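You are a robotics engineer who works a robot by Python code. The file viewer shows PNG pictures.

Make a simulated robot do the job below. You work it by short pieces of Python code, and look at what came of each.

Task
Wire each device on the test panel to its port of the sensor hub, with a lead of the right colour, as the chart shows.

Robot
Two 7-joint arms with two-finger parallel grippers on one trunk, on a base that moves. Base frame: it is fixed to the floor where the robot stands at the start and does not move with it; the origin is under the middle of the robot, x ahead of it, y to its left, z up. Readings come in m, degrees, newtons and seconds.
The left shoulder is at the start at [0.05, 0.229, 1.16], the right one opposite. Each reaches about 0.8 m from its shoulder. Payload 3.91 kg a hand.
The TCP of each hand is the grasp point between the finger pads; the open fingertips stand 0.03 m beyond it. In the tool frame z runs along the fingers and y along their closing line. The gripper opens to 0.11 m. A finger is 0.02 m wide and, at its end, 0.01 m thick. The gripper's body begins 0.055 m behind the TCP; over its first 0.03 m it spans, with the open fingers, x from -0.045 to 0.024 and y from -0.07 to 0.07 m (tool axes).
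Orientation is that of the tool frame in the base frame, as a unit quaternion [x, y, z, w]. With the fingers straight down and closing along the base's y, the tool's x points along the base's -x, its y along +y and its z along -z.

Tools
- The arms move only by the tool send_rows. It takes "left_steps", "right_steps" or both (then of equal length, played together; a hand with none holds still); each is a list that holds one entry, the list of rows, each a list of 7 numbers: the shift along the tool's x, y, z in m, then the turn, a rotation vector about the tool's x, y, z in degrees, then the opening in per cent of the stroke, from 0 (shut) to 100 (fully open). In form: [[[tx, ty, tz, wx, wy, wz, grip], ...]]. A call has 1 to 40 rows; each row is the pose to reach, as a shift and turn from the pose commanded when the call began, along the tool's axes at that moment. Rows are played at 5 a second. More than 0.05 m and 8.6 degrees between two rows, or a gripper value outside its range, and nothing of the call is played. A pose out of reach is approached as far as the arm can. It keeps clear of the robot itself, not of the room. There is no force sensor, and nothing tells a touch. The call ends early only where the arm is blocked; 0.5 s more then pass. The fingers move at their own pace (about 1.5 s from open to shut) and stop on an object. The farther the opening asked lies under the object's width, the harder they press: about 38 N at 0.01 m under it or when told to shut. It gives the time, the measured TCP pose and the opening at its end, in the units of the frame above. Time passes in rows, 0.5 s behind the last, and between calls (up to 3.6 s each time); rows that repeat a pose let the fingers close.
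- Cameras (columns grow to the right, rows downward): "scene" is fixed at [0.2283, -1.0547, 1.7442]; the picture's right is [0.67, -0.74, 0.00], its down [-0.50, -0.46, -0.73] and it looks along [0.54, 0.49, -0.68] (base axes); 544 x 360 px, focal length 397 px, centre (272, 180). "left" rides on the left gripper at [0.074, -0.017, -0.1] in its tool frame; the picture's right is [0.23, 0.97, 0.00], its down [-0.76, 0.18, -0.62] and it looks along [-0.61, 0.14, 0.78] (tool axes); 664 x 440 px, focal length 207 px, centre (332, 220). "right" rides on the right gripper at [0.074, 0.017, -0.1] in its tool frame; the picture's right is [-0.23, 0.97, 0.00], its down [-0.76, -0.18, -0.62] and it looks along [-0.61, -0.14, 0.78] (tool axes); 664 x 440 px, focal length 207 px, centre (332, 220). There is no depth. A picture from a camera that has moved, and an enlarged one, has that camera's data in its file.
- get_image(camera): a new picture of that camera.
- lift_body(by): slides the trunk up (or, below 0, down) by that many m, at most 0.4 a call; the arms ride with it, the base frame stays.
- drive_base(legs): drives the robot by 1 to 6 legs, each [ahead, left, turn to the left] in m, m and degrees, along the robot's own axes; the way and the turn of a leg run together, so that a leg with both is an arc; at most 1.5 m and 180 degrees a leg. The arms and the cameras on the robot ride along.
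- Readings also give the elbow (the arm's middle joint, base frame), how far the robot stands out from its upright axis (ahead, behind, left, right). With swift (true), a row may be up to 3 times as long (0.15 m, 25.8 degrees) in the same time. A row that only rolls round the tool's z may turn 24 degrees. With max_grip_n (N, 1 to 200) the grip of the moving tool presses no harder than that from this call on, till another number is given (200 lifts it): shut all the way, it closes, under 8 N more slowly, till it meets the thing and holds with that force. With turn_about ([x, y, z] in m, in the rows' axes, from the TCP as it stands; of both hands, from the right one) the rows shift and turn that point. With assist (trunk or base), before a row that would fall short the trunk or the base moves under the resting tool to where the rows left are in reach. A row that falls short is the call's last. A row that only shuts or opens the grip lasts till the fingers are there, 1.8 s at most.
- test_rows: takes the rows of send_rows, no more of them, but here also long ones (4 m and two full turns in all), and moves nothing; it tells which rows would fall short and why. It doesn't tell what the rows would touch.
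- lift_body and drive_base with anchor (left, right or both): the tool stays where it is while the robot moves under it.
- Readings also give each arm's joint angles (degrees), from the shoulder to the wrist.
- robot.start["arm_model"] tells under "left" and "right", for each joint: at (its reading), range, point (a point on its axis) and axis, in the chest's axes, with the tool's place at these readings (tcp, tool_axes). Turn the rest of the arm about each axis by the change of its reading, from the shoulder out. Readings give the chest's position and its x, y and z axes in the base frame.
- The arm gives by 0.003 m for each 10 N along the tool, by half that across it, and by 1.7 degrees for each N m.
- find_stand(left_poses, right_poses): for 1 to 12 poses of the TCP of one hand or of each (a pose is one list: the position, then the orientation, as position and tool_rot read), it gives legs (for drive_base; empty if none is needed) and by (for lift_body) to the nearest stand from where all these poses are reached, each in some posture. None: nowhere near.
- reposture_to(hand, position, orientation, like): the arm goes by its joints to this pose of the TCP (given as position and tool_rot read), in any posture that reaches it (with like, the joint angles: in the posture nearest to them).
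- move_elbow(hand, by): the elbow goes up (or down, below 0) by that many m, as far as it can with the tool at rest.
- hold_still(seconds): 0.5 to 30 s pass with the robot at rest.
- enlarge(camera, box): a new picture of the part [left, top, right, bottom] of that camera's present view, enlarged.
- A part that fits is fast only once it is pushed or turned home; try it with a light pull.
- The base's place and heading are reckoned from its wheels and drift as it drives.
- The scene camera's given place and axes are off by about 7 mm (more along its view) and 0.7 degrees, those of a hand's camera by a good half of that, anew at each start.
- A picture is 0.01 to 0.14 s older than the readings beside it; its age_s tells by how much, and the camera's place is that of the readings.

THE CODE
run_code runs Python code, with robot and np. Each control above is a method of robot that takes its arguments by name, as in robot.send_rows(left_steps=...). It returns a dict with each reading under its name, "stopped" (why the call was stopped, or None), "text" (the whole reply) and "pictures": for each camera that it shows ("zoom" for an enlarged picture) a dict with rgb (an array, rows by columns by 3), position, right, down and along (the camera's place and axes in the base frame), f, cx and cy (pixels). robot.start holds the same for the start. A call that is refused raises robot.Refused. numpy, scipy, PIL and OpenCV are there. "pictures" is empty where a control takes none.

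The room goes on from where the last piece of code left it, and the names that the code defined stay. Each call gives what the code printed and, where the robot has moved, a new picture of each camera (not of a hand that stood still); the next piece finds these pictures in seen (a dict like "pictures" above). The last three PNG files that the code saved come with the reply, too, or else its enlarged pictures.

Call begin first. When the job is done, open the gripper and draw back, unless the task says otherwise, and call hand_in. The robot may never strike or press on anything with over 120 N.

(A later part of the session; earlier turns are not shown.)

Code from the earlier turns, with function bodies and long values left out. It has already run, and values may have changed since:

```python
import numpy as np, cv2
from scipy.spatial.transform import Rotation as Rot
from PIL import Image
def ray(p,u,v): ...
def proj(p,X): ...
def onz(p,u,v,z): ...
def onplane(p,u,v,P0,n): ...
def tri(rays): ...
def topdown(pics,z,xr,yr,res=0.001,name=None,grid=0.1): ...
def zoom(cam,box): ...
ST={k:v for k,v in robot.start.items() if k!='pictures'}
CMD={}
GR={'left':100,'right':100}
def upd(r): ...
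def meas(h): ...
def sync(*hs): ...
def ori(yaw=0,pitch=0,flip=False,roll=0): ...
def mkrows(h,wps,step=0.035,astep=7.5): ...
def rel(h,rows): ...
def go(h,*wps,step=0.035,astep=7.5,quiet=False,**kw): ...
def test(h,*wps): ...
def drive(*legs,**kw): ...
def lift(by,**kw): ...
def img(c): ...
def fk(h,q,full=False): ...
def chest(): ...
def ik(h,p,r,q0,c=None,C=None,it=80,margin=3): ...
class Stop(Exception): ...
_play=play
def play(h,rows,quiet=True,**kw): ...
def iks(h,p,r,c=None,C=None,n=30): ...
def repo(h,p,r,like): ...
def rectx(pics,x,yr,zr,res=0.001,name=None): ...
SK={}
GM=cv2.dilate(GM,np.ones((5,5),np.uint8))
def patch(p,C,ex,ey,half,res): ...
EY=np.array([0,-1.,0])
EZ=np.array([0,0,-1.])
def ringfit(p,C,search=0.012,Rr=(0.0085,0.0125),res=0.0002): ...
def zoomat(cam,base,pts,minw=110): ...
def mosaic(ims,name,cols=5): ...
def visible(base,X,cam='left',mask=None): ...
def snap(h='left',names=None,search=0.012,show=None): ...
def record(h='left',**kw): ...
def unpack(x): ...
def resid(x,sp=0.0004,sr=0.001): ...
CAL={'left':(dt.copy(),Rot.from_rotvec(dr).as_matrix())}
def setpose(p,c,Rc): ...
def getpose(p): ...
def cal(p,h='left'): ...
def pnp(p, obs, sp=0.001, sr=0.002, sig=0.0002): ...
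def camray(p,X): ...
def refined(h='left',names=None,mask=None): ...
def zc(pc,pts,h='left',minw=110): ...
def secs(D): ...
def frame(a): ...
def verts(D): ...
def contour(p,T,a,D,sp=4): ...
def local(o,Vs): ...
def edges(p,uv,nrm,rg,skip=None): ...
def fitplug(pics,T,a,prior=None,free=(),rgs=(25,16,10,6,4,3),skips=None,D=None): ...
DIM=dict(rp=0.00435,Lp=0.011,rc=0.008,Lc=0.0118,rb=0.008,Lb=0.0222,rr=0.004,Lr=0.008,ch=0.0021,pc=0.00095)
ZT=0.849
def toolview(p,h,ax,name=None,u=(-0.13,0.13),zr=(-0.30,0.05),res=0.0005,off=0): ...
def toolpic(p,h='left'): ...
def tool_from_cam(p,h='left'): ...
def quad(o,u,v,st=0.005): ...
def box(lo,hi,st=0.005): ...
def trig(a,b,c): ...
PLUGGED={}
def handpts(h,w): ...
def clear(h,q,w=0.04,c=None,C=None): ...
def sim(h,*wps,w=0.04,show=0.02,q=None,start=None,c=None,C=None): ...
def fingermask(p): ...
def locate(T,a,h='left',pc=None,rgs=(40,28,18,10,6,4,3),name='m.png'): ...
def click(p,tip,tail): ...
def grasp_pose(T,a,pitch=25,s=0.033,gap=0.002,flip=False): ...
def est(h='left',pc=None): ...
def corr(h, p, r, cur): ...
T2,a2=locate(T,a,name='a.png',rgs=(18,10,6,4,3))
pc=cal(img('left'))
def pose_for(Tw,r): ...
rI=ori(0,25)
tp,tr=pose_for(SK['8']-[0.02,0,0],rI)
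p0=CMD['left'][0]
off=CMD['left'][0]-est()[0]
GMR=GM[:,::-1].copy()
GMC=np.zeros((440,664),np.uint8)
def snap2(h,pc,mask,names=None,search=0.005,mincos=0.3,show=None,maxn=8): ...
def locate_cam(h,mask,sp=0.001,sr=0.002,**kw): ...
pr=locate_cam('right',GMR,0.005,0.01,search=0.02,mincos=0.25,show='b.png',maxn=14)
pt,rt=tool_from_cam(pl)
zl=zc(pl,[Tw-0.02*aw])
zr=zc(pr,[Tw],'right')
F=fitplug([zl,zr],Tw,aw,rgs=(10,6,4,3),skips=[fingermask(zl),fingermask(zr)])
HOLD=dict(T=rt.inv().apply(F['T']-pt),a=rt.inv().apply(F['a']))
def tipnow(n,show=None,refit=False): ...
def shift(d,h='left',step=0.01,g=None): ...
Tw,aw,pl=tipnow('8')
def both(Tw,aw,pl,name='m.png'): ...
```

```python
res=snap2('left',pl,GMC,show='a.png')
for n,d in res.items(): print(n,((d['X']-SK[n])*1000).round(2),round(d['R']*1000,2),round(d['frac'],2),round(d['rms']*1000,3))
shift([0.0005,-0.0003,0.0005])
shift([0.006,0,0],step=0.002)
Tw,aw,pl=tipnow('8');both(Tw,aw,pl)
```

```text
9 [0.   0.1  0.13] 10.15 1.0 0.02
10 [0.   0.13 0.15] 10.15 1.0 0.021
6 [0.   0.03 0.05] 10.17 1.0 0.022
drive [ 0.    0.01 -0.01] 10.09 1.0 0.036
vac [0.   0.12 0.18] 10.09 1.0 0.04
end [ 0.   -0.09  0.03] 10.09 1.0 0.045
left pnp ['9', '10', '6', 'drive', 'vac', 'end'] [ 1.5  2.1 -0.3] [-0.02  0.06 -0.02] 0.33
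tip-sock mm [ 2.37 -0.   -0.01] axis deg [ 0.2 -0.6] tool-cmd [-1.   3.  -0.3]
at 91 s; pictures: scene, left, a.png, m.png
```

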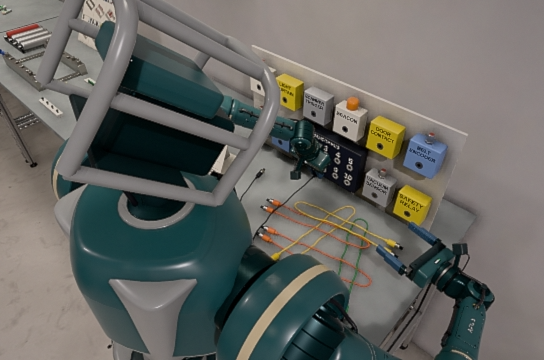

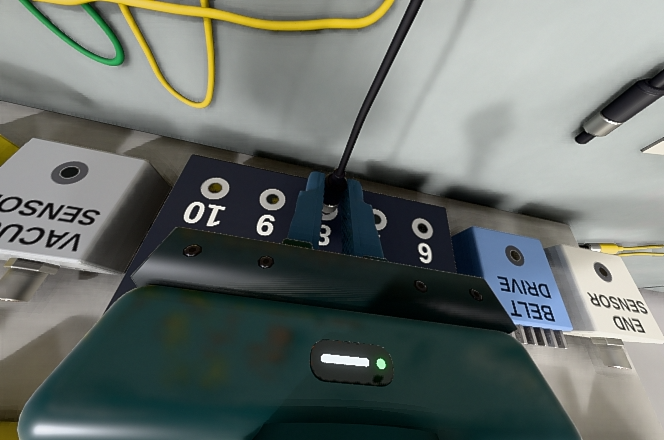

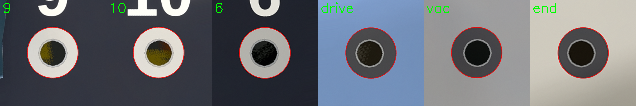

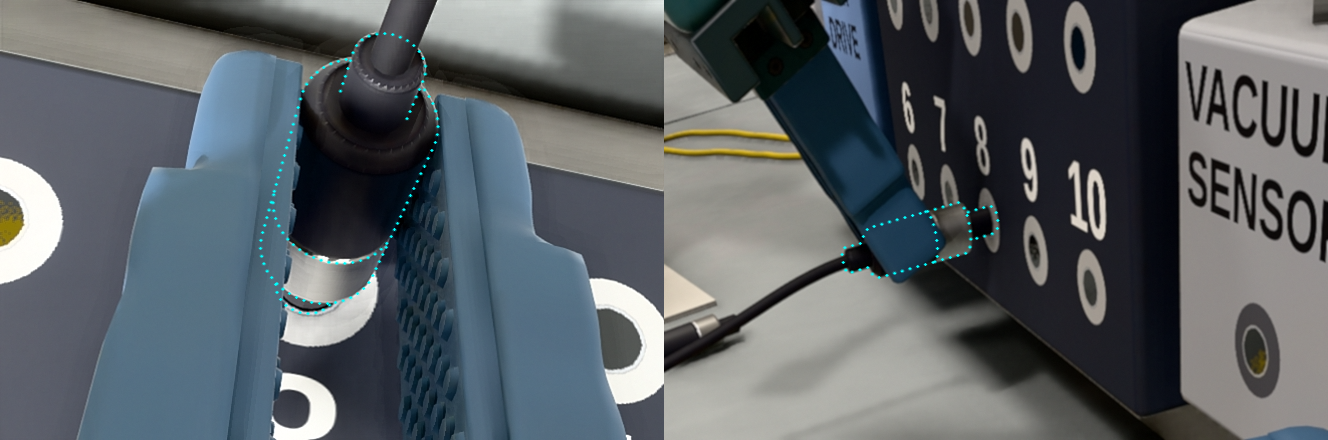

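```python
for k in range(4):
    shift([0.003,0,0],step=0.0015)
    Tw,aw,pl=tipnow('8')
    lag=(tool_from_cam(pl)[0]-CMD['left'][0])[0]
    if lag<-0.006: break
both(Tw,aw,pl)
```

```text
left pnp ['9', '10', '6', 'drive', 'vac', 'end'] [ 1.7  1.  -0.6] [0.   0.13 0.03] 0.35
tip-sock mm [ 4.56 -0.03 -0.  ] axis deg [ 0.3 -0.9] tool-cmd [-1.7  2.8 -0.1]
left pnp ['9', '10', '6', 'drive', 'vac', 'end'] [1.6 1.9 0. ] [-0.   -0.02  0.01] 0.32
tip-sock mm [ 5.72 -0.04 -0.01] axis deg [ 0.4 -0.9] tool-cmd [-3.5  2.8 -0.1]
left pnp ['9', '10', '6', 'drive', 'vac', 'end'] [ 0.8  0.6 -0.6] [ 0.04  0.   -0.06] 0.45
tip-sock mm [ 6.85 -0.04 -0.02] axis deg [ 0.2 -1.3] tool-cmd [-5.2  2.9  0.2]
left pnp ['9', '10', '6', 'drive', 'vac', 'end'] [1.  2.6 0.3] [-0.    0.   -0.07] 0.39
tip-sock mm [10.81 -0.02 -0.06] axis deg [ 0.3 -1.2] tool-cmd [-4.3  2.8  0.1]
at 99 s; pictures: scene, right, left, m.png
```

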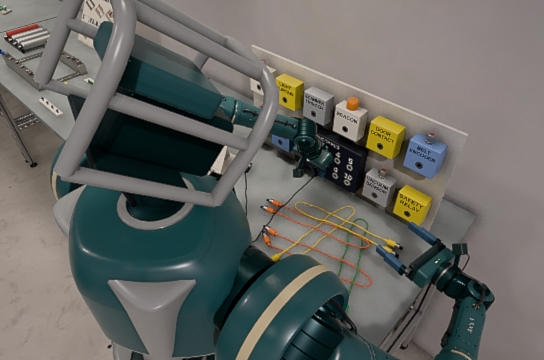

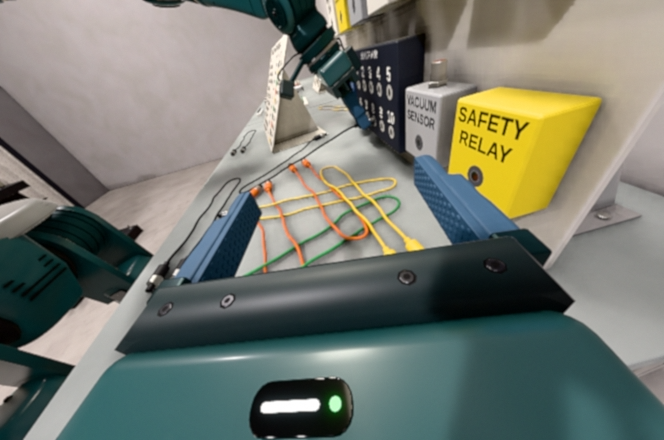

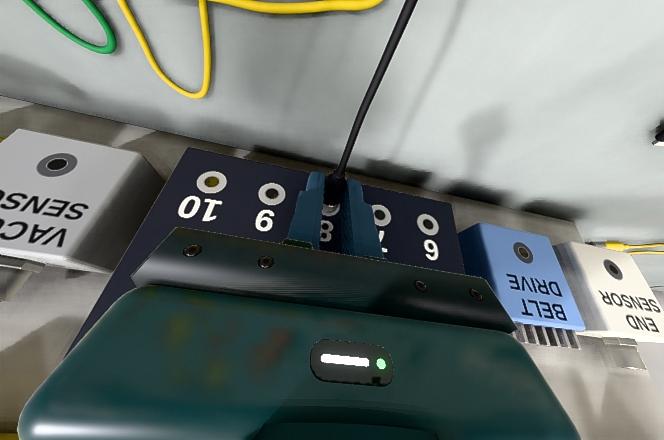

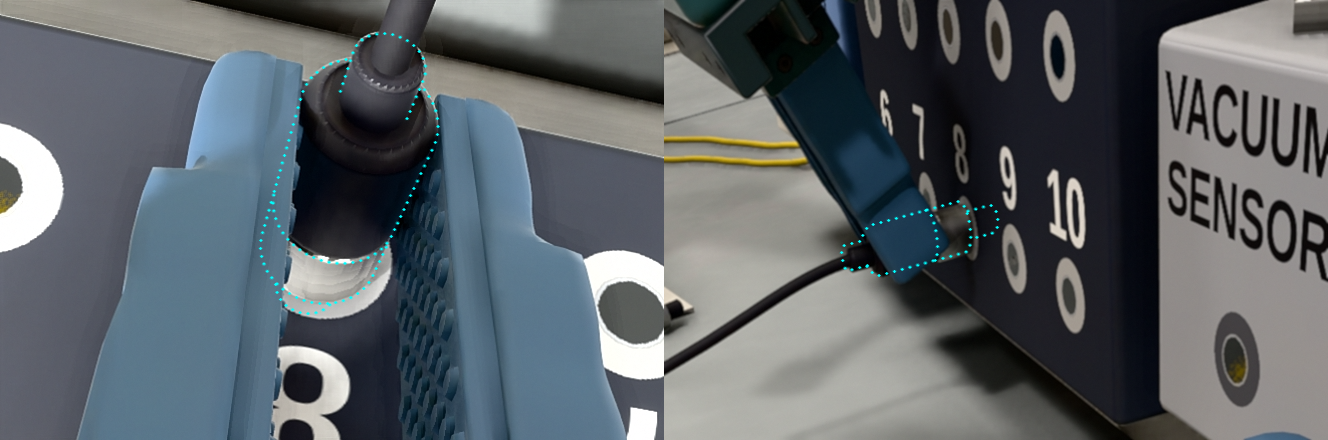

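```python
shift([0.002,0,0],step=0.002);Tw,aw,pl=tipnow('8')
shift([-0.0075,0,0],step=0.003);Tw,aw,pl=tipnow('8')
shift([-0.0025,0,0],step=0.002);Tw,aw,pl=tipnow('8')
both(Tw,aw,pl)
shift([0.004,0,0],step=0.002);Tw,aw,pl=tipnow('8')
```

```text
left pnp ['9', '10', '6', 'drive', 'vac', 'end'] [1.  2.6 0.3] [-0.   -0.01 -0.07] 0.38
tip-sock mm [10.82 -0.03 -0.07] axis deg [ 0.3 -1.3] tool-cmd [-6.3  2.8  0.1]
left pnp ['9', '10', '6', 'drive', 'vac', 'end'] [ 1.1  0.1 -0.2] [ 0.    0.03 -0.11] 0.47
tip-sock mm [10.84 -0.03 -0.01] axis deg [ 0.3 -0.6] tool-cmd [ 1.   2.8 -0.3]
left pnp ['9', '10', '6', 'drive', 'vac', 'end'] [1.5 0.8 0.1] [-0.    0.01 -0.06] 0.36
tip-sock mm [10.84 -0.02  0.01] axis deg [ 0.2 -0.5] tool-cmd [ 3.4  2.9 -0.4]
left pnp ['9', '10', '6', 'drive', 'vac', 'end'] [1.5 0.9 0. ] [-0.02 -0.03 -0.11] 0.48
tip-sock mm [10.81 -0.02  0.02] axis deg [ 0.2 -0.5] tool-cmd [-0.6  3.  -0.3]
at 101 s; pictures: scene, right, m.png
```

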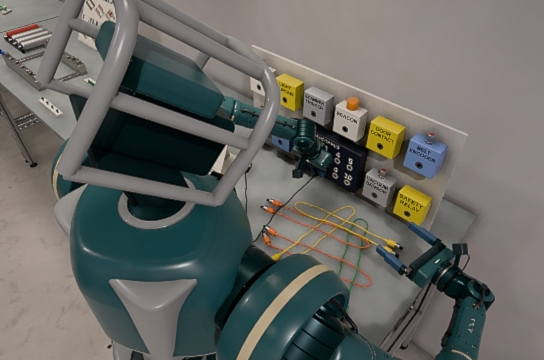

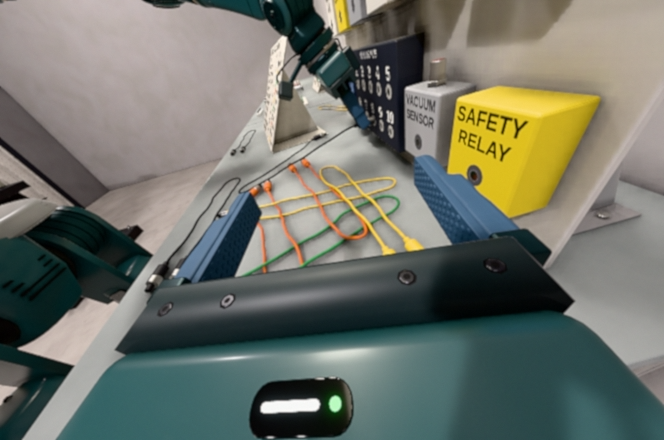

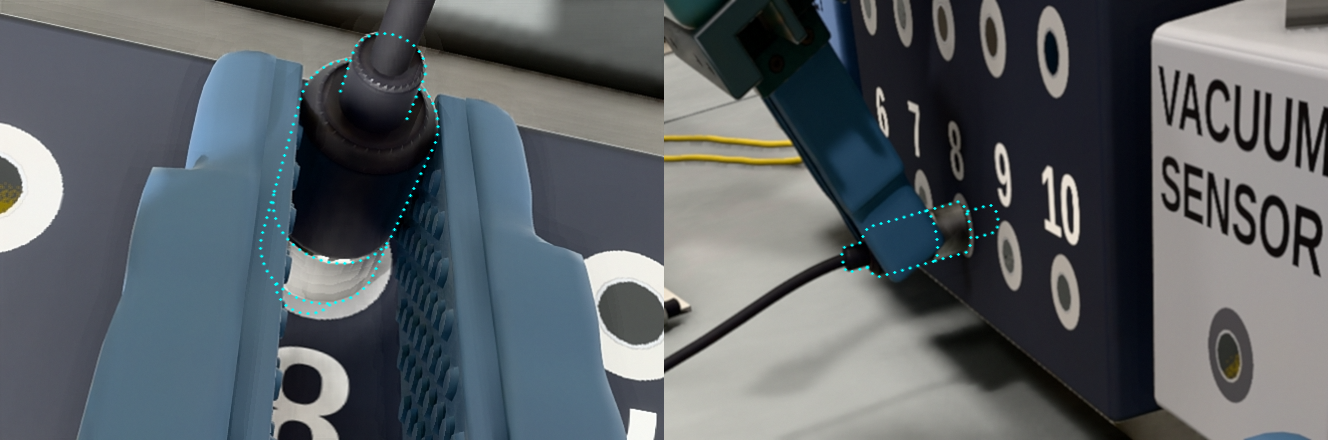

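```python
c0,Rc0=getpose(img('right'));c1,Rc1=getpose(pr);CAL['right']=(Rc0.T@(c1-c0),Rc0.T@Rc1)
def release(n,h='left',g=26,back=0.05):
    go(h,(None,None,g),quiet=True);p,r=CMD[h]
    go(h,(p-r.apply([0,0,back]),r),step=0.015,quiet=True);PLUGGED[n]=True
release('8')
go('left',([0.86,-0.46,1.04],ori(0,20),26))
```

```text
left at [ 0.86   -0.4573  1.042 ] err mm [0.  2.7 2. ] ang 0.41 w 0.0287 q [99.1, 54.6, -111.5, 112.3, 70.8, -64.7, 63.0] t 104.6
at 105 s; pictures: scene, left
```

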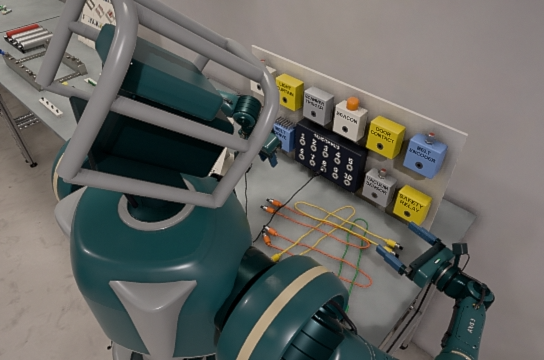

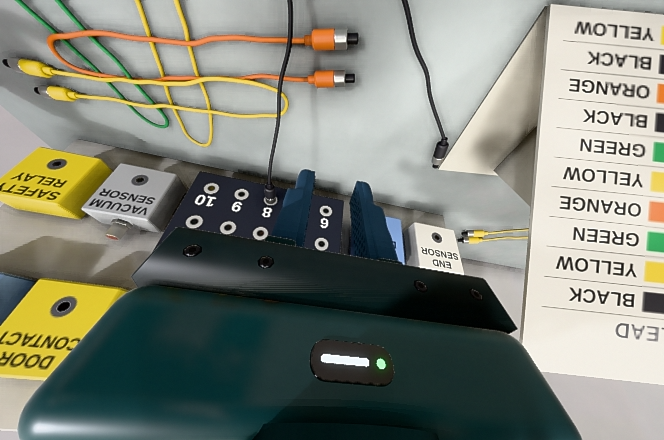

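```python
pl=cal(seen['left']);T,a=click(pl,(435,168),(446,138));T,a=locate(T,a,name='a.png')
def overview(P=(0.74,-0.60,1.17),pitch=0,name='top.png',yaw=0,xr=(0.55,1.10),yr=(-1.0,-0.18),move=True):
    if move: go('left',(P,ori(yaw,pitch)),quiet=True)
    b=cal(img('left'));ps=[b]+[setpose(zoom('left',bx),*getpose(b)) for bx in ([40,0,372,220],[300,0,632,220],[40,60,372,280],[300,60,632,280])]
    topdown(ps,ZT+0.004,xr,yr,0.0008,name);return b
ov=overview()
```

```text
len 0.0555
plug [ 0.9536 -0.2869  0.8569] yaw 21.7 dip -0.0 [0.58]
at 106 s; pictures: scene, right, left, a.png, top.png
```

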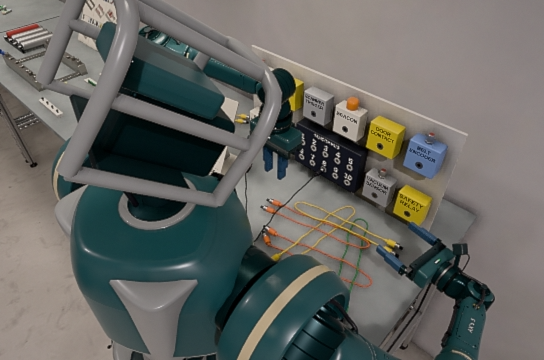

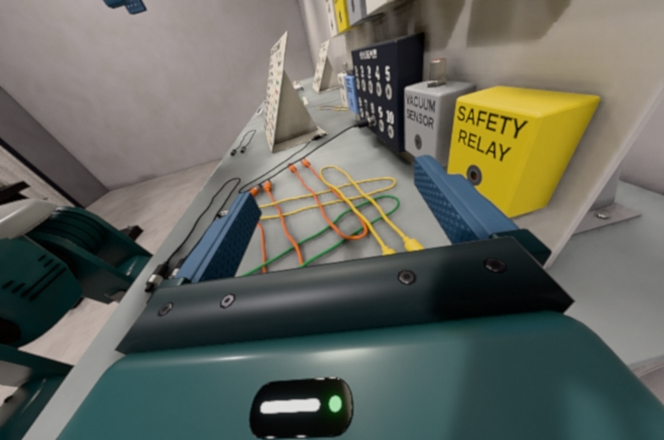

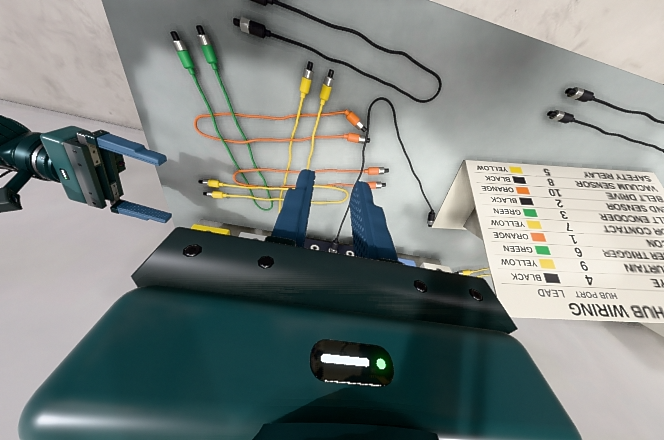

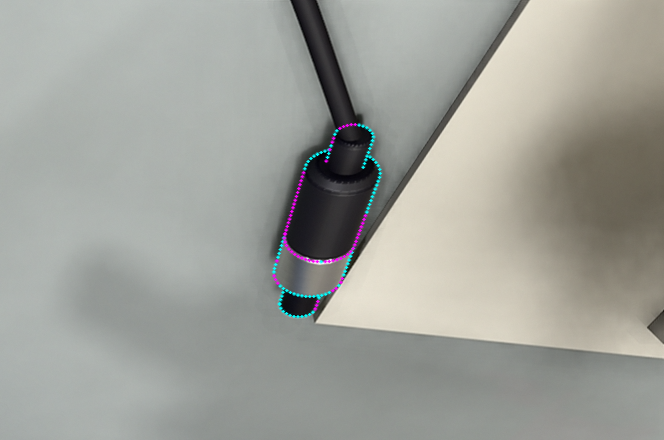

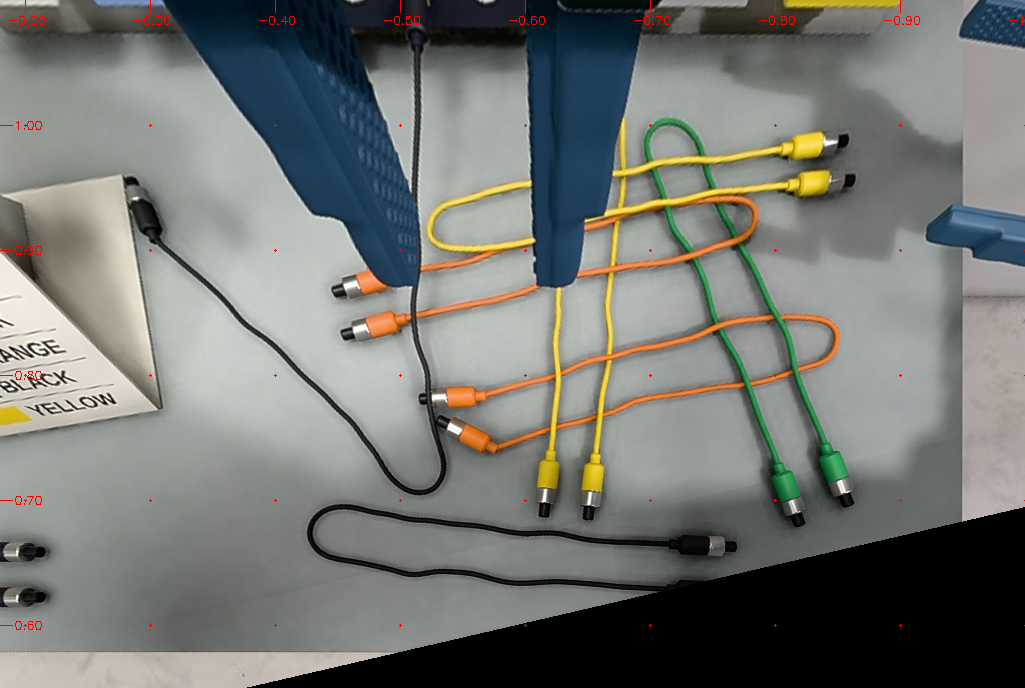

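```python
def tdxy(u,v,xr=(0.55,1.10),yr=(-1.0,-0.18),res=0.0008): return np.array([xr[1]-v*res,yr[1]-u*res])
A=tdxy(237,322);B=tdxy(280,358);print(A,B)
G=(A+B)/2;yw=np.degrees(np.arctan2(*(A-B)[::-1]));print(G,yw)
r=ori(yw,8);gp=np.array([G[0],G[1],ZT+0.0025])-r.apply([0,0,0.0305])
q,_,_=sim('left',(gp+[0,-0.03,0.12],r),(gp+[0,0,0.03],r),(gp,r),(gp+[0,-0.1,0.01],r),w=0.03,show=0.04)
go('left',(gp+[0,-0.03,0.12],r,26),(gp+[0,0,0.03],r))
pc=cal(img('left'));z=zc(pc,[np.r_[G,ZT]],minw=200);im=z['rgb'].copy();u,v=proj(z,np.r_[G,ZT+0.002]);cv2.drawMarker(im,(int(u),int(v)),(255,0,0),0,12);Image.fromarray(im).save('a.png')
```

```text
[ 0.8424 -0.3696] [ 0.8136 -0.404 ]
[ 0.828  -0.3868] 50.06361685303013
sim err 0.0000 margin 25 q [  82.   39. -117.   98.   70.  -63.  117.] {'fing-table': 2}
left at [ 0.8266 -0.3878  0.9124] err mm [1.3249 2.2547 0.6968] ang 0.19 w 0.0287 q [87.0, 53.1, -119.3, 98.8, 73.2, -60.7, 102.5] t 109.1
at 109 s; pictures: scene, right, left, a.png
```

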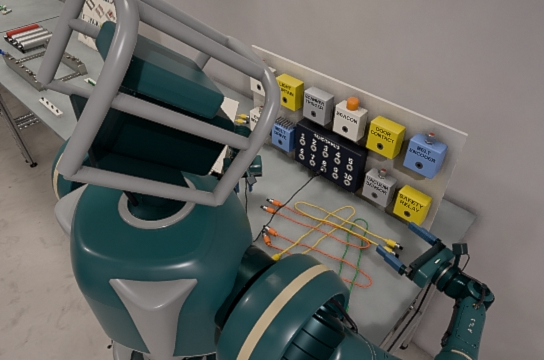

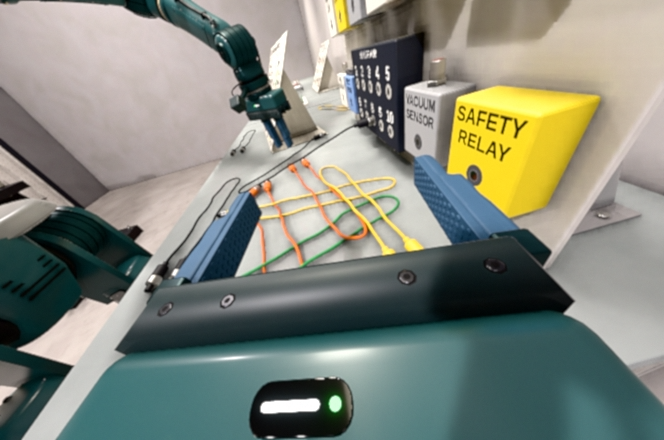

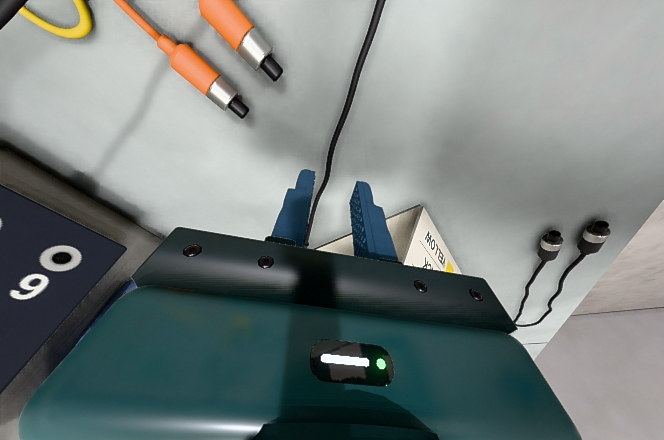

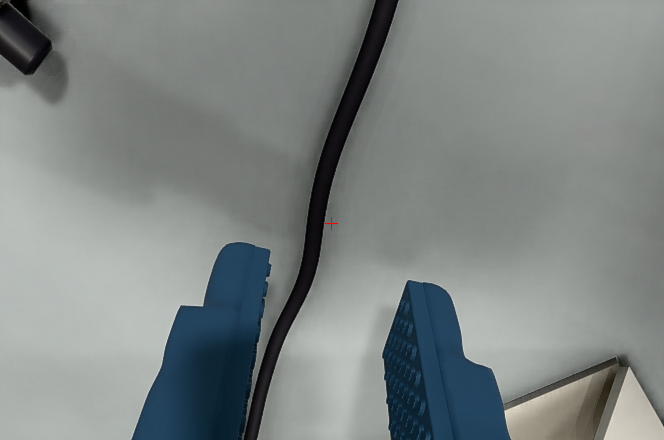

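```python
cp,cr=corr('left',gp+[0.002,-0.002,-0.0003],r,est())
go('left',(cp+[0,0,0.008],cr,26,0.015),(cp,cr,26,0.004));go('left',(None,None,0))
go('left',(cp+[0,0,0.015],cr),(cp+[-0.055,-0.05,0.015],ori(22,8)),step=0.012,astep=4)
```

```text
left at [ 0.8256 -0.3926  0.8815] err mm [-0.2122  1.885   0.2354] ang 0.62 w 0.0287 q [82.8, 50.6, -119.4, 95.7, 70.9, -57.7, 104.1] t 110.4
left at [ 0.8256 -0.3926  0.8815] err mm [-0.2122  1.885   0.2354] ang 0.62 w 0.0034 q [82.8, 50.6, -119.4, 95.7, 70.9, -57.7, 104.1] t 111.2
left at [ 0.7702 -0.4417  0.8955] err mm [-0.6122  2.785  -0.7646] ang 0.40 w 0.0034 q [84.8, 52.6, -122.8, 111.9, 61.2, -57.8, 92.9] t 113.8
at 114 s; pictures: scene, left
```

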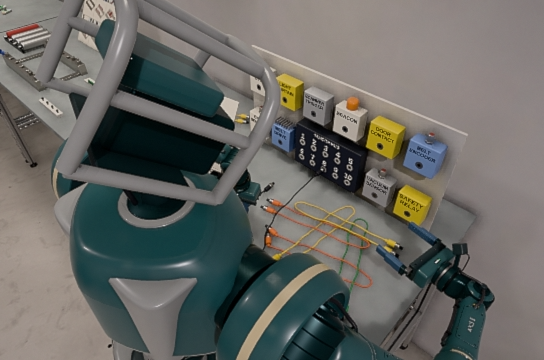

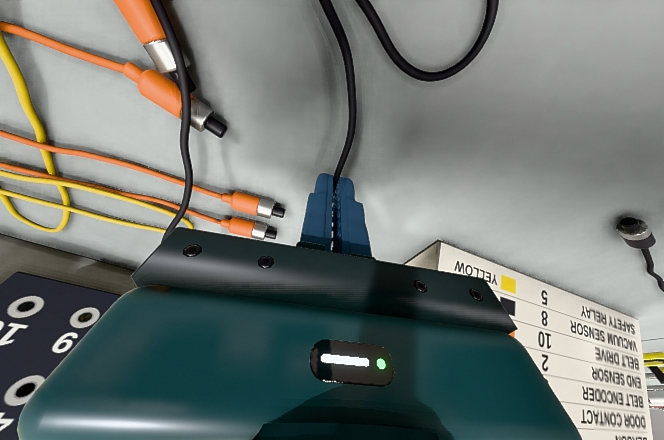

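```python
shift([0,0,-0.012]);go('left',(None,None,26),quiet=True)
shift([0,0,0.05],step=0.02)
go('left',([0.85,-0.42,0.99],ori(0,20)))
```

```text
left at [ 0.8506 -0.4197  0.9909] err mm [0.6 0.3 0.9] ang 0.57 w 0.0285 q [95.9, 58.3, -118.6, 110.6, 65.0, -56.1, 61.4] t 118.0
at 118 s; pictures: scene, left
```

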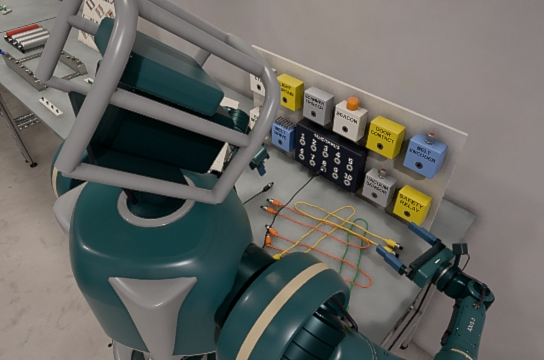

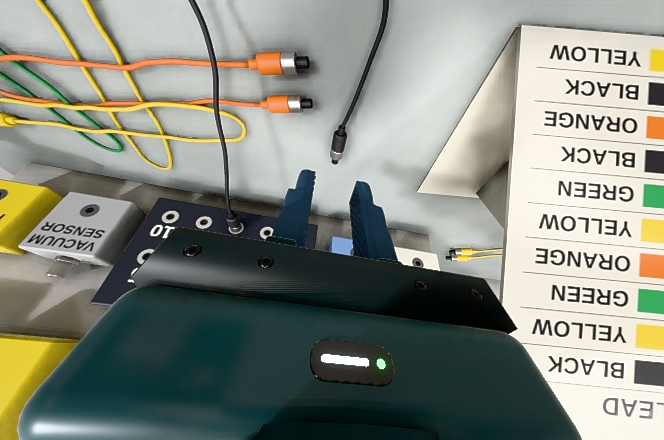

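```python
def ins_pose(n,pitch=25,roll=0,depth=0.011,flip=False,s=0.033):
    r=ori(0,pitch,flip,roll);return SK[n]+[depth-s,0,0]-r.apply([0,0,0.028]),r
keep=dict(PLUGGED)
for n,extra in (('end',['drive','6']),('drive',['end','6'])):
  for e in extra: PLUGGED[e]=True
  for pitch in (18,25):
    for roll in ((30,45,60,75) if n=='end' else (0,15,30)):
        p,r=ins_pose(n,pitch,roll);print(n,pitch,roll,end=' ')
        sim('left',(p+[-0.01,-0.12,0.05],r),(p+[-0.025,0,0],r),(p,r),w=0.028,show=0.03)
  PLUGGED.clear();PLUGGED.update(keep)
```

```text
end 18 30 sim err 0.0001 margin 22 q [  86.   36. -123.   53.   70.  -55.   30.] {'cam-chart': 2, 'body-panel': 9, 'fing-plugdrive': 11, 'fing-panel': 11, 'wrist-chart': 15, 'flange-chart': 15, 'body-chart': 16, 'fore-chart': 17}
end 18 45 sim err 0.0001 margin 16 q [  85.   29. -129.   52.   59.  -62.   40.] {'body-panel': 6, 'body-plugdrive': 10, 'fing-panel': 11, 'fing-plugdrive': 11, 'cam-chart': 12, 'body-chart': 24}
end 18 60 sim err 0.0001 margin 10 q [  81.   21. -135.   45.   52.  -69.   44.] {'body-plugdrive': -3, 'body-panel': 6, 'fing-plugdrive': 8, 'fing-panel': 11, 'cam-chart': 25}
end 18 75 sim err 0.0002 margin 5 q [  72.   12. -141.   30.   49.  -74.   43.] {'fing-plugdrive': -4, 'body-plugdrive': -3, 'body-panel': 6, 'body-plug6': 7, 'fing-panel': 12, 'flange-plugdrive': 12, 'wrist-plug6': 18, 'fore-plug6': 22, 'flange-plug6': 27}
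end 25 30 sim err 0.0002 margin 21 q [  88.   40. -125.   62.   60.  -50.   39.] {'cam-chart': 1, 'flange-chart': 4, 'body-chart': 9, 'wrist-chart': 10, 'fing-plugdrive': 11, 'fing-panel': 12, 'fore-chart': 13, 'body-panel': 19}
end 25 45 sim err 0.0001 margin 15 q [  86.   33. -130.   61.   49.  -58.   48.] {'cam-chart': 2, 'body-plugdrive': 10, 'fing-plugdrive': 11, 'fing-panel': 12, 'body-chart': 13, 'body-panel': 18}
end 25 60 sim err 0.0001 margin 9 q [  83.   26. -136.   55.   44.  -67.   52.] {'body-plugdrive': -2, 'fing-plugdrive': 7, 'cam-chart': 8, 'fing-panel': 12, 'body-panel': 18}
end 25 75 sim err 0.0001 margin 3 q [  76.   18. -142.   44.   41.  -73.   52.] {'body-plugdrive': -3, 'fing-plugdrive': 0, 'body-plug6': 10, 'fing-panel': 12, 'flange-plugdrive': 17, 'cam-chart': 17, 'body-panel': 18}
drive 18 0 sim err 0.0001 margin 29 q [  84.   40. -110.   57.   93.  -51.   19.] {'fing-panel': 12, 'body-panel': 14, 'wrist-chart': 21, 'fore-chart': 25, 'fing-plug6': 26, 'body-chart': 26}
drive 18 15 sim err 0.0002 margin 28 q [  87.   34. -117.   60.   78.  -55.   34.] {'fing-panel': 12, 'body-panel': 14, 'fing-plug6': 21}
drive 18 30 sim err 0.0001 margin 23 q [  88.   27. -123.   60.   67.  -63.   43.] {'body-panel': 6, 'fing-panel': 11, 'fing-plug6': 16}
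drive 25 0 sim err 0.0001 margin 29 q [  85.   44. -112.   66.   85.  -42.   28.] {'fing-panel': 12, 'body-chart': 17, 'wrist-chart': 19, 'fore-chart': 23, 'fing-plug6': 25, 'body-panel': 26, 'flange-chart': 30}
drive 25 15 sim err 0.0001 margin 27 q [  88.   38. -119.   68.   68.  -49.   43.] {'fing-panel': 12, 'fing-plug6': 20, 'body-panel': 26}
drive 25 30 sim err 0.0001 margin 21 q [  89.   31. -124.   68.   58.  -59.   51.] {'fing-panel': 12, 'fing-plug6': 15, 'body-panel': 18}
at 118 s; pictures: none, as the robot has not moved
```

```python
def yawof(a): return float(np.degrees(np.arctan2(a[1],a[0])))
def overlay(z,T,a,sp=8):
    im=z['rgb'].copy();o=contour(z,T,a,DIM,sp)
    for u,v in proj(z,T+local(o,verts(DIM))@np.array(frame(a))): cv2.circle(im,(int((u-.5)*16),int((v-.5)*16)),14,(0,255,255),-1,cv2.LINE_AA,4)
    return im
def hover(T,a,pitch=25,g=26,up=0.035,via=(),s=0.033,name='a.png'):
    global TP,AP
    gp,gr=grasp_pose(T,a,pitch,s)
    w=list(via)+[(gp+[0,0,up+0.05],gr,g),(gp+[0,0,up],gr,g)]
    q,e,ws=sim('left',*w,(gp,gr),w=g*0.0011)
    bad={k:v for k,v in ws.items() if v<0.004 and k!='fing-table'}
    if e>0.002 or bad: print('not going',bad);raise Stop()
    go('left',*w,quiet=True)
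    TP,AP=locate(T,a,name=name,rgs=(30,18,10,6,4,3))
def inhand(T0,a0,sh=0.0008,sa=0.015,rgs=(12,8,5,3,3)):
    z=toolpic(zoom('left',[277,158,387,231]));up=np.cross(a0,[0,1.,0]);up/=np.linalg.norm(up)
    pri=lambda T,a:[(T[1]-0.0006)/5e-5,(a[1]-0.001)/0.0015,((T-T0)@up)/(sh/3),(a@up)/(sa/3)]
    Ti=T0.copy();Ti[1]=0.0006;ai=a0.copy();ai[1]=0.001
    F=fitplug([z],Ti,ai,prior=pri,rgs=rgs,skips=[fingermask(z)])
    print('inhand',(F['T']*1000).round(2),'shift along/up mm %.2f %.2f'%((F['T']-T0)@a0*1000,(F['T']-T0)@up*1000),'pitch %.1f'%np.degrees(np.arctan2(F['a'][2],-F['a'][0])),F['q'])
    return F
def grab(pitch=25,g=26,s=0.033,side=0,lift=0.03,gap=0.002):
    global HOLD
    gp,gr=grasp_pose(TP,AP,pitch,s,gap);gp=gp+gr.apply([0,side,0]);cp,cr=corr('left',gp,gr,est())
    go('left',(cp+[0,0,0.01],cr,g,0.015),(cp,cr,g,0.005),quiet=True)
    pt,rt=est();print('grasp err mm',((pt-gp)*1000).round(1))
    go('left',(None,None,0),quiet=True);print('width',ST['left_width'])
    if not 0.0125<ST['left_width']<0.0165: raise Stop()
    T0=rt.inv().apply(TP-pt);a0=rt.inv().apply(AP)
    if lift: shift([0,0,lift],step=0.012)
    F=inhand(T0,a0);HOLD=dict(T=F['T'],a=F['a']);Image.fromarray(F['vis'][0]).save('b.png')
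def aim(roll=0):
    pit=np.degrees(np.arctan2(HOLD['a'][2],-HOLD['a'][0]));return ori(0,pit,False,roll)
pl=cal(seen['left']);T,a=click(pl,(334,162),(344,124));T,a=locate(T,a,name=None)
hover(T,a);grab()
```

```text
len 0.0555
plug [ 0.9339 -0.4104  0.8568] yaw 3.3 dip 0.1 [0.76]
sim err 0.0000 margin 27 q [  81.   49. -120.   93.   50.  -42.   73.] {'fing-table': 2}
plug [ 0.9374 -0.4096  0.8571] yaw 3.3 dip 1.5 [0.67]
grasp err mm [-1.4  1.7  0.6]
width 0.0144
inhand [-28.02   0.61  43.98] shift along/up mm -2.23 -1.61 pitch 24.8 [0.46]
at 122 s; pictures: scene, left, a.png, b.png
```

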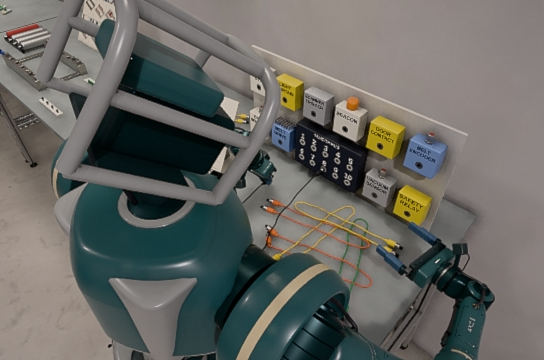

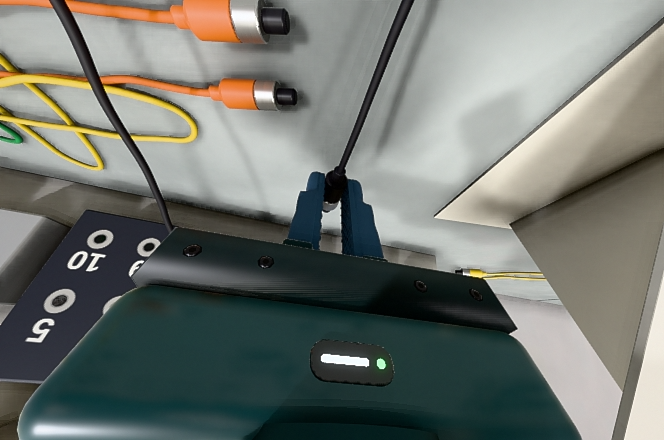

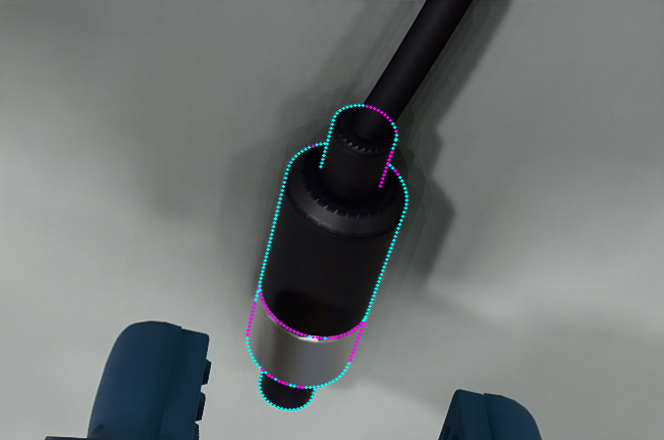

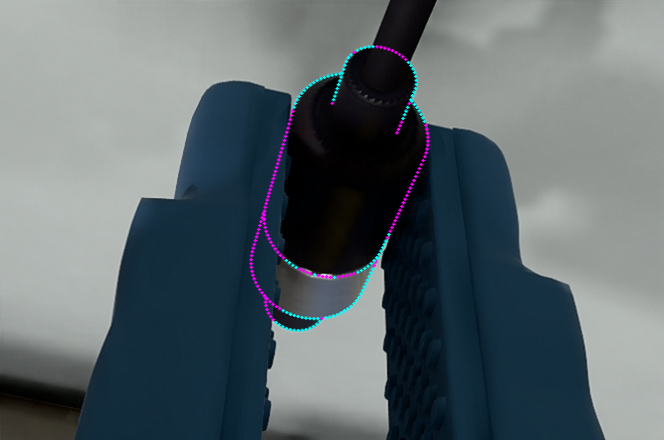

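```python
FILT=[True]
def play(h,rows,quiet=True,**kw):
    if not _play(h,rows,quiet,**kw): raise Stop()
    if FILT[0] and np.linalg.norm(rows[-1][0]-rows[0][0])>0.02:
        pm,rm=meas(h);pc,rc=CMD[h];CMD[h]=(pc+0.3*(pm-pc),rc*Rot.from_rotvec(0.3*(rc.inv()*rm).as_rotvec()))
    return True
GMRC=GMC[:,::-1].copy()
def carry(n,roll=0,via=(),d=0.02,step=0.02):
    r=aim(roll);tp,tr=pose_for(SK[n]-[d,0,0],r)
    w=list(via)+[(tp+[-0.02,0,0.012],tr),(tp,tr)]
    q,e,ws=sim('left',*w,(tp+[d+0.011,0,0],tr),w=0.016)
    bad={k:v for k,v in ws.items() if v<0.004}
    if e>0.002 or bad: print('not going',bad);raise Stop()
    go('left',*w,step=step,astep=6,quiet=True)
def joint(n,use=True):
    global HOLD,pr
    pl=locate_cam('left',GMC,maxn=6);pt,rt=tool_from_cam(pl);Tw=pt+rt.apply(HOLD['T']);aw=rt.apply(HOLD['a'])
    print('left only',((Tw-SK[n])*1000).round(2),np.degrees(aw[1:]).round(1))
    pr=locate_cam('right',GMRC,0.0015,0.002,search=0.008,mincos=0.22,maxn=8)
    zl=zc(pl,[Tw-0.02*aw]);zr=zc(pr,[Tw-0.015*aw],'right')
    pri=lambda T,a:[(rt.inv().apply(T-pt)[1]-0.0006)/5e-5,(rt.inv().apply(a)[1]-0.001)/0.0015]
    F=fitplug([zl,zr],Tw,aw,prior=pri,rgs=(12,8,5,3,3),skips=[fingermask(zl),fingermask(zr)])
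    print('joint',((F['T']-SK[n])*1000).round(2),np.degrees(F['a'][1:]).round(1),F['q']);mosaic(F['vis'],'m.png')
    if use: HOLD=dict(T=rt.inv().apply(F['T']-pt),a=rt.inv().apply(F['a']))
go('right',([0.90,-0.92,0.99],ori(85,85,True),0))
p0=CMD['left'][0]
carry('vac',via=[([0.92,-0.44,1.03],None),([0.92,-0.66,1.03],aim())])
joint('vac')
```

```text
right at [ 0.8988 -0.9181  0.9903] err mm [-1.2  1.9  0.3] ang 0.13 w 0.0549 q [37.8, 38.4, -40.6, 54.8, -40.3, 80.4, -103.1] t 123.3
sim err 0.0002 margin 19 q [  82.   -4. -110.   47.   74.  -57.   61.] {'fing-panel': 11}
left pnp ['safety', '10', '9', '2', '7', '1'] [ 0.5  0.3 -1. ] [ 0.09  0.07 -0.09] 0.19
left only [-18.36   2.47  -1.55] [-0.3 -0.2]
right pnp ['safety', 'vac', '5', '4', '3'] [-0.2 -0.7 -0.5] [-0.07 -0.03 -0.04] 0.14
joint [-19.39   2.41  -1.16] [-0.2 -1. ] [0.43, 0.42]
at 129 s; pictures: scene, right, left, m.png
```

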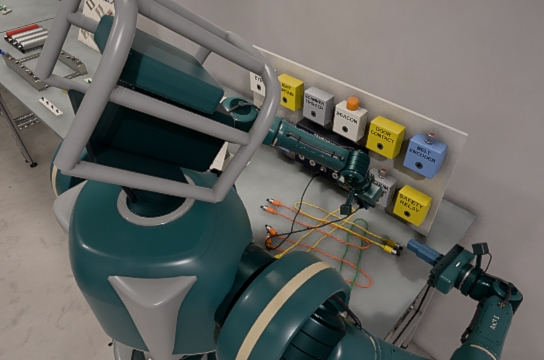

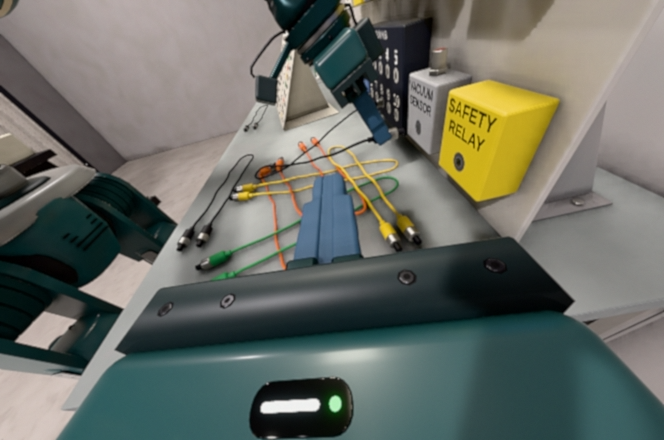

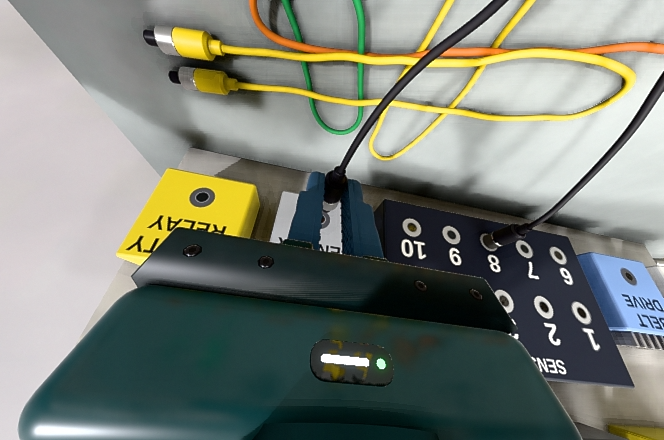

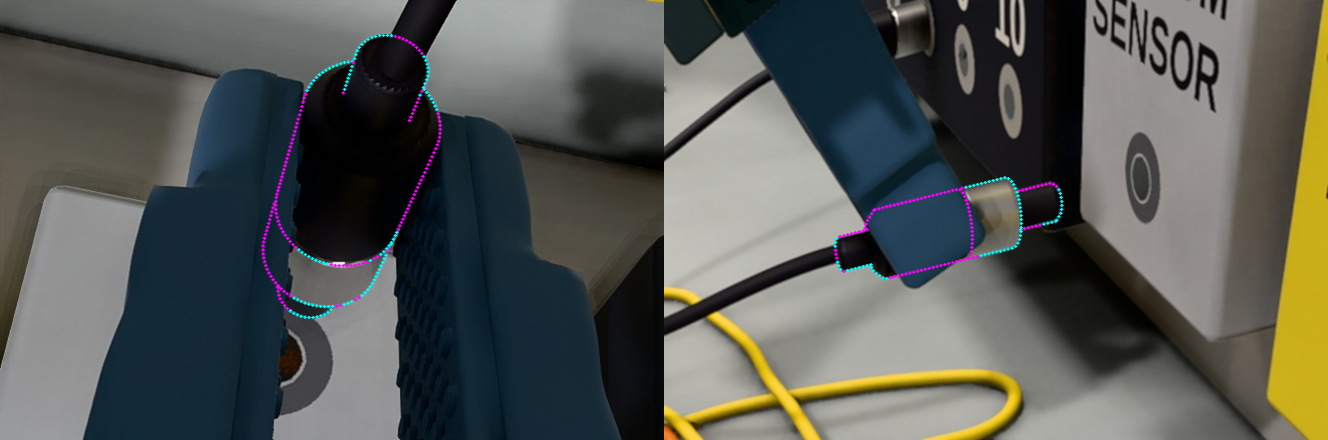

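```python
import io,contextlib
def tipq(n):
    with contextlib.redirect_stdout(io.StringIO()) as s: pl=locate_cam('left',GMC,maxn=5)
    pt,rt=tool_from_cam(pl);Tw=pt+rt.apply(HOLD['T']);aw=rt.apply(HOLD['a']);t=s.getvalue()
    print('  tip',((Tw-SK[n])*1000).round(2),np.degrees(aw[1:]).round(1),'lag',((pt-CMD['left'][0])*1000).round(1),t[t.find('['):t.find(']')+1],t.split()[-1])
    return Tw-SK[n],aw,pl,pt-CMD['left'][0]
def settle(k=2): play('left',[(CMD['left'][0],CMD['left'][1],GR['left'])]*k)
def show2(n,e,aw,pl,name='m.png'):
    Tw=SK[n]+e;zl=zc(pl,[Tw-0.02*aw]);p=cal(img('right'),'right')
    ims=[overlay(zl,Tw,aw)]
    try: ims.append(zc(p,[Tw-0.015*aw],'right')['rgb'])
    except Exception: pass
    mosaic(ims,name)
def insert(n,stop=False):
    FILT[0]=False
    try:
        e,aw,pl,lag=tipq(n)
        p,r=CMD['left'];dR=Rot.from_rotvec(np.cross(aw,[1,0,0]));Tc=p+r.apply(HOLD['T'])
        r2=dR*r;go('left',(Tc+np.array([-0.004,0,0])-e-r2.apply(HOLD['T']),r2),step=0.006,quiet=True);settle()
        for k in range(3):
            e,aw,pl,lag0=tipq(n)
            if np.abs(e[1:]).max()<0.00035: break
            shift([0,-e[1],-e[2]]);settle()
        shift([0.005-e[0],0,0],step=0.002);settle(1)
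        e,aw,pl,lag=tipq(n)
        if e[0]<0.0015 or np.abs(e[1:]).max()>0.0009:
            print('not entering');show2(n,e,aw,pl);raise Stop()
        shift([0.0135,0,0],step=0.002);settle(1)
        e,aw,pl,lag=tipq(n)
        for k in range(2):
            if e[0]>0.0100: break
            shift([0.002,0,0],step=0.002);settle(1);e,aw,pl,lag=tipq(n)
        if e[0]<0.0100: print('not home');shift([(lag-lag0)[0],0,0],step=0.003);show2(n,e,aw,pl);raise Stop()
        home=e[0]
        shift([(lag-lag0)[0]-0.0022,0,0],step=0.003);settle(1)
        e,aw,pl,lag=tipq(n);show2(n,e,aw,pl)
        shift([0.0025,0,0])
        if e[0]<home-0.0005: print('gave way');raise Stop()
        print(n,'seated, depth %.2f, under pull %.2f'%(home*1000,e[0]*1000))
    finally: FILT[0]=True
insert('vac')
```

```text
tip [-19.39   2.4   -1.17] [-0.2 -1. ] lag [ 1.5  2.1 -1.3] ['safety', '10', '9', '2', '7'] 0.2
  tip [-4.45  1.14  0.19] [0.  0.1] lag [ 1.   3.  -1.2] ['safety', '10', '9', '3', '2'] 0.18
  tip [-4.39 -1.25  0.24] [0. 0.] lag [ 1.1  1.8 -0.9] ['safety', '10', '9', '3', '2'] 0.35
  tip [-4.24  0.36  0.21] [0.1 0. ] lag [ 1.3  2.1 -0.7] ['safety', '10', '9', '3', '2'] 0.15
  tip [ 3.18 -0.01 -0.22] [0.2 0.1] lag [-0.6  2.1 -0.9] ['safety', '10', '9', '3', '2'] 0.24
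  tip [11.19  0.02 -0.24] [ 0.3 -0.6] lag [-5.8  2.  -0.5] ['safety', '10', '9', '3', '2'] 0.2
  tip [11.12  0.03 -0.13] [0.  0.4] lag [ 2.9  2.3 -1.1] ['safety', '10', '9', '3', '2'] 0.23
vac seated, depth 11.19, under pull 11.12
at 139 s; pictures: scene, left, m.png
```

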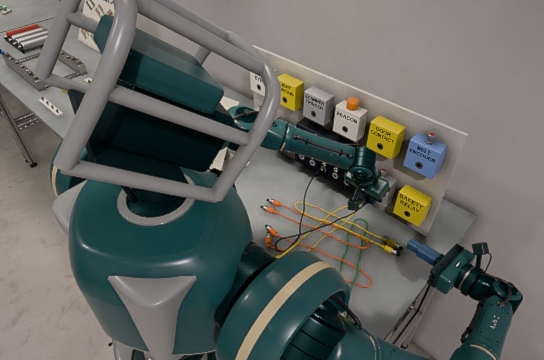

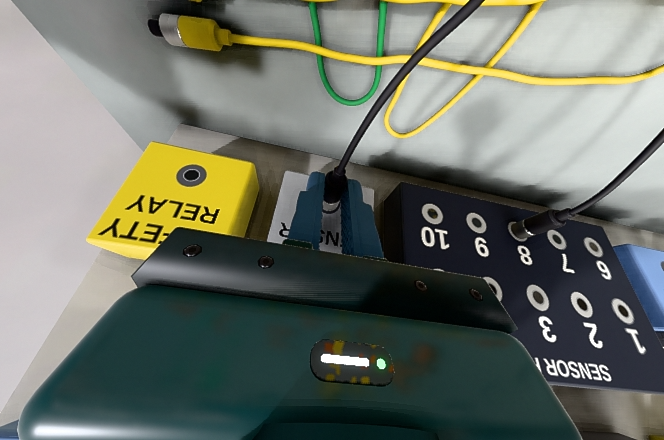

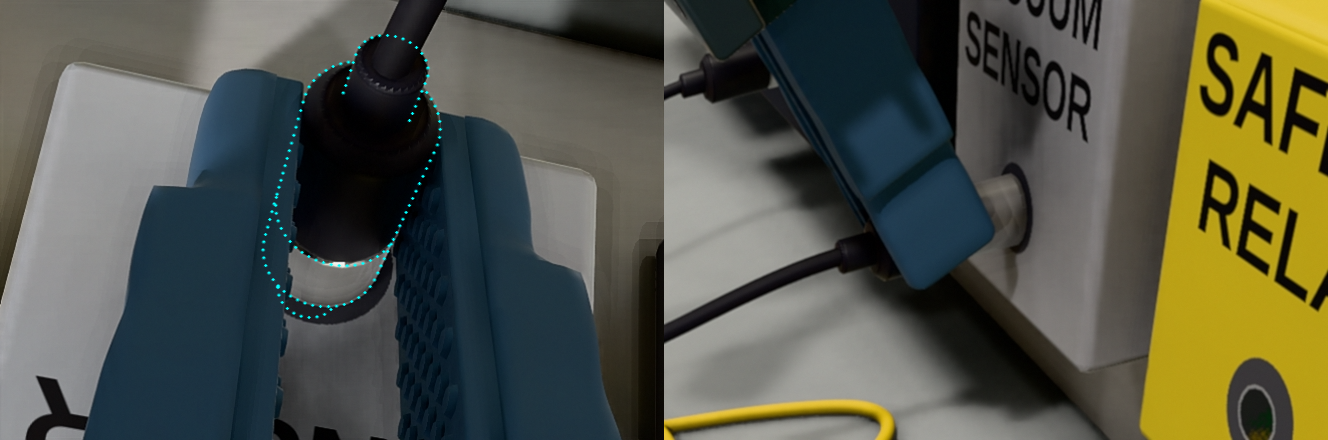

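```python
release('vac')
go('left',([0.88,-0.65,1.10],ori(0,15),100),quiet=True)
ov=overview()
```

```text
at 144 s; pictures: scene, left, top.png
```

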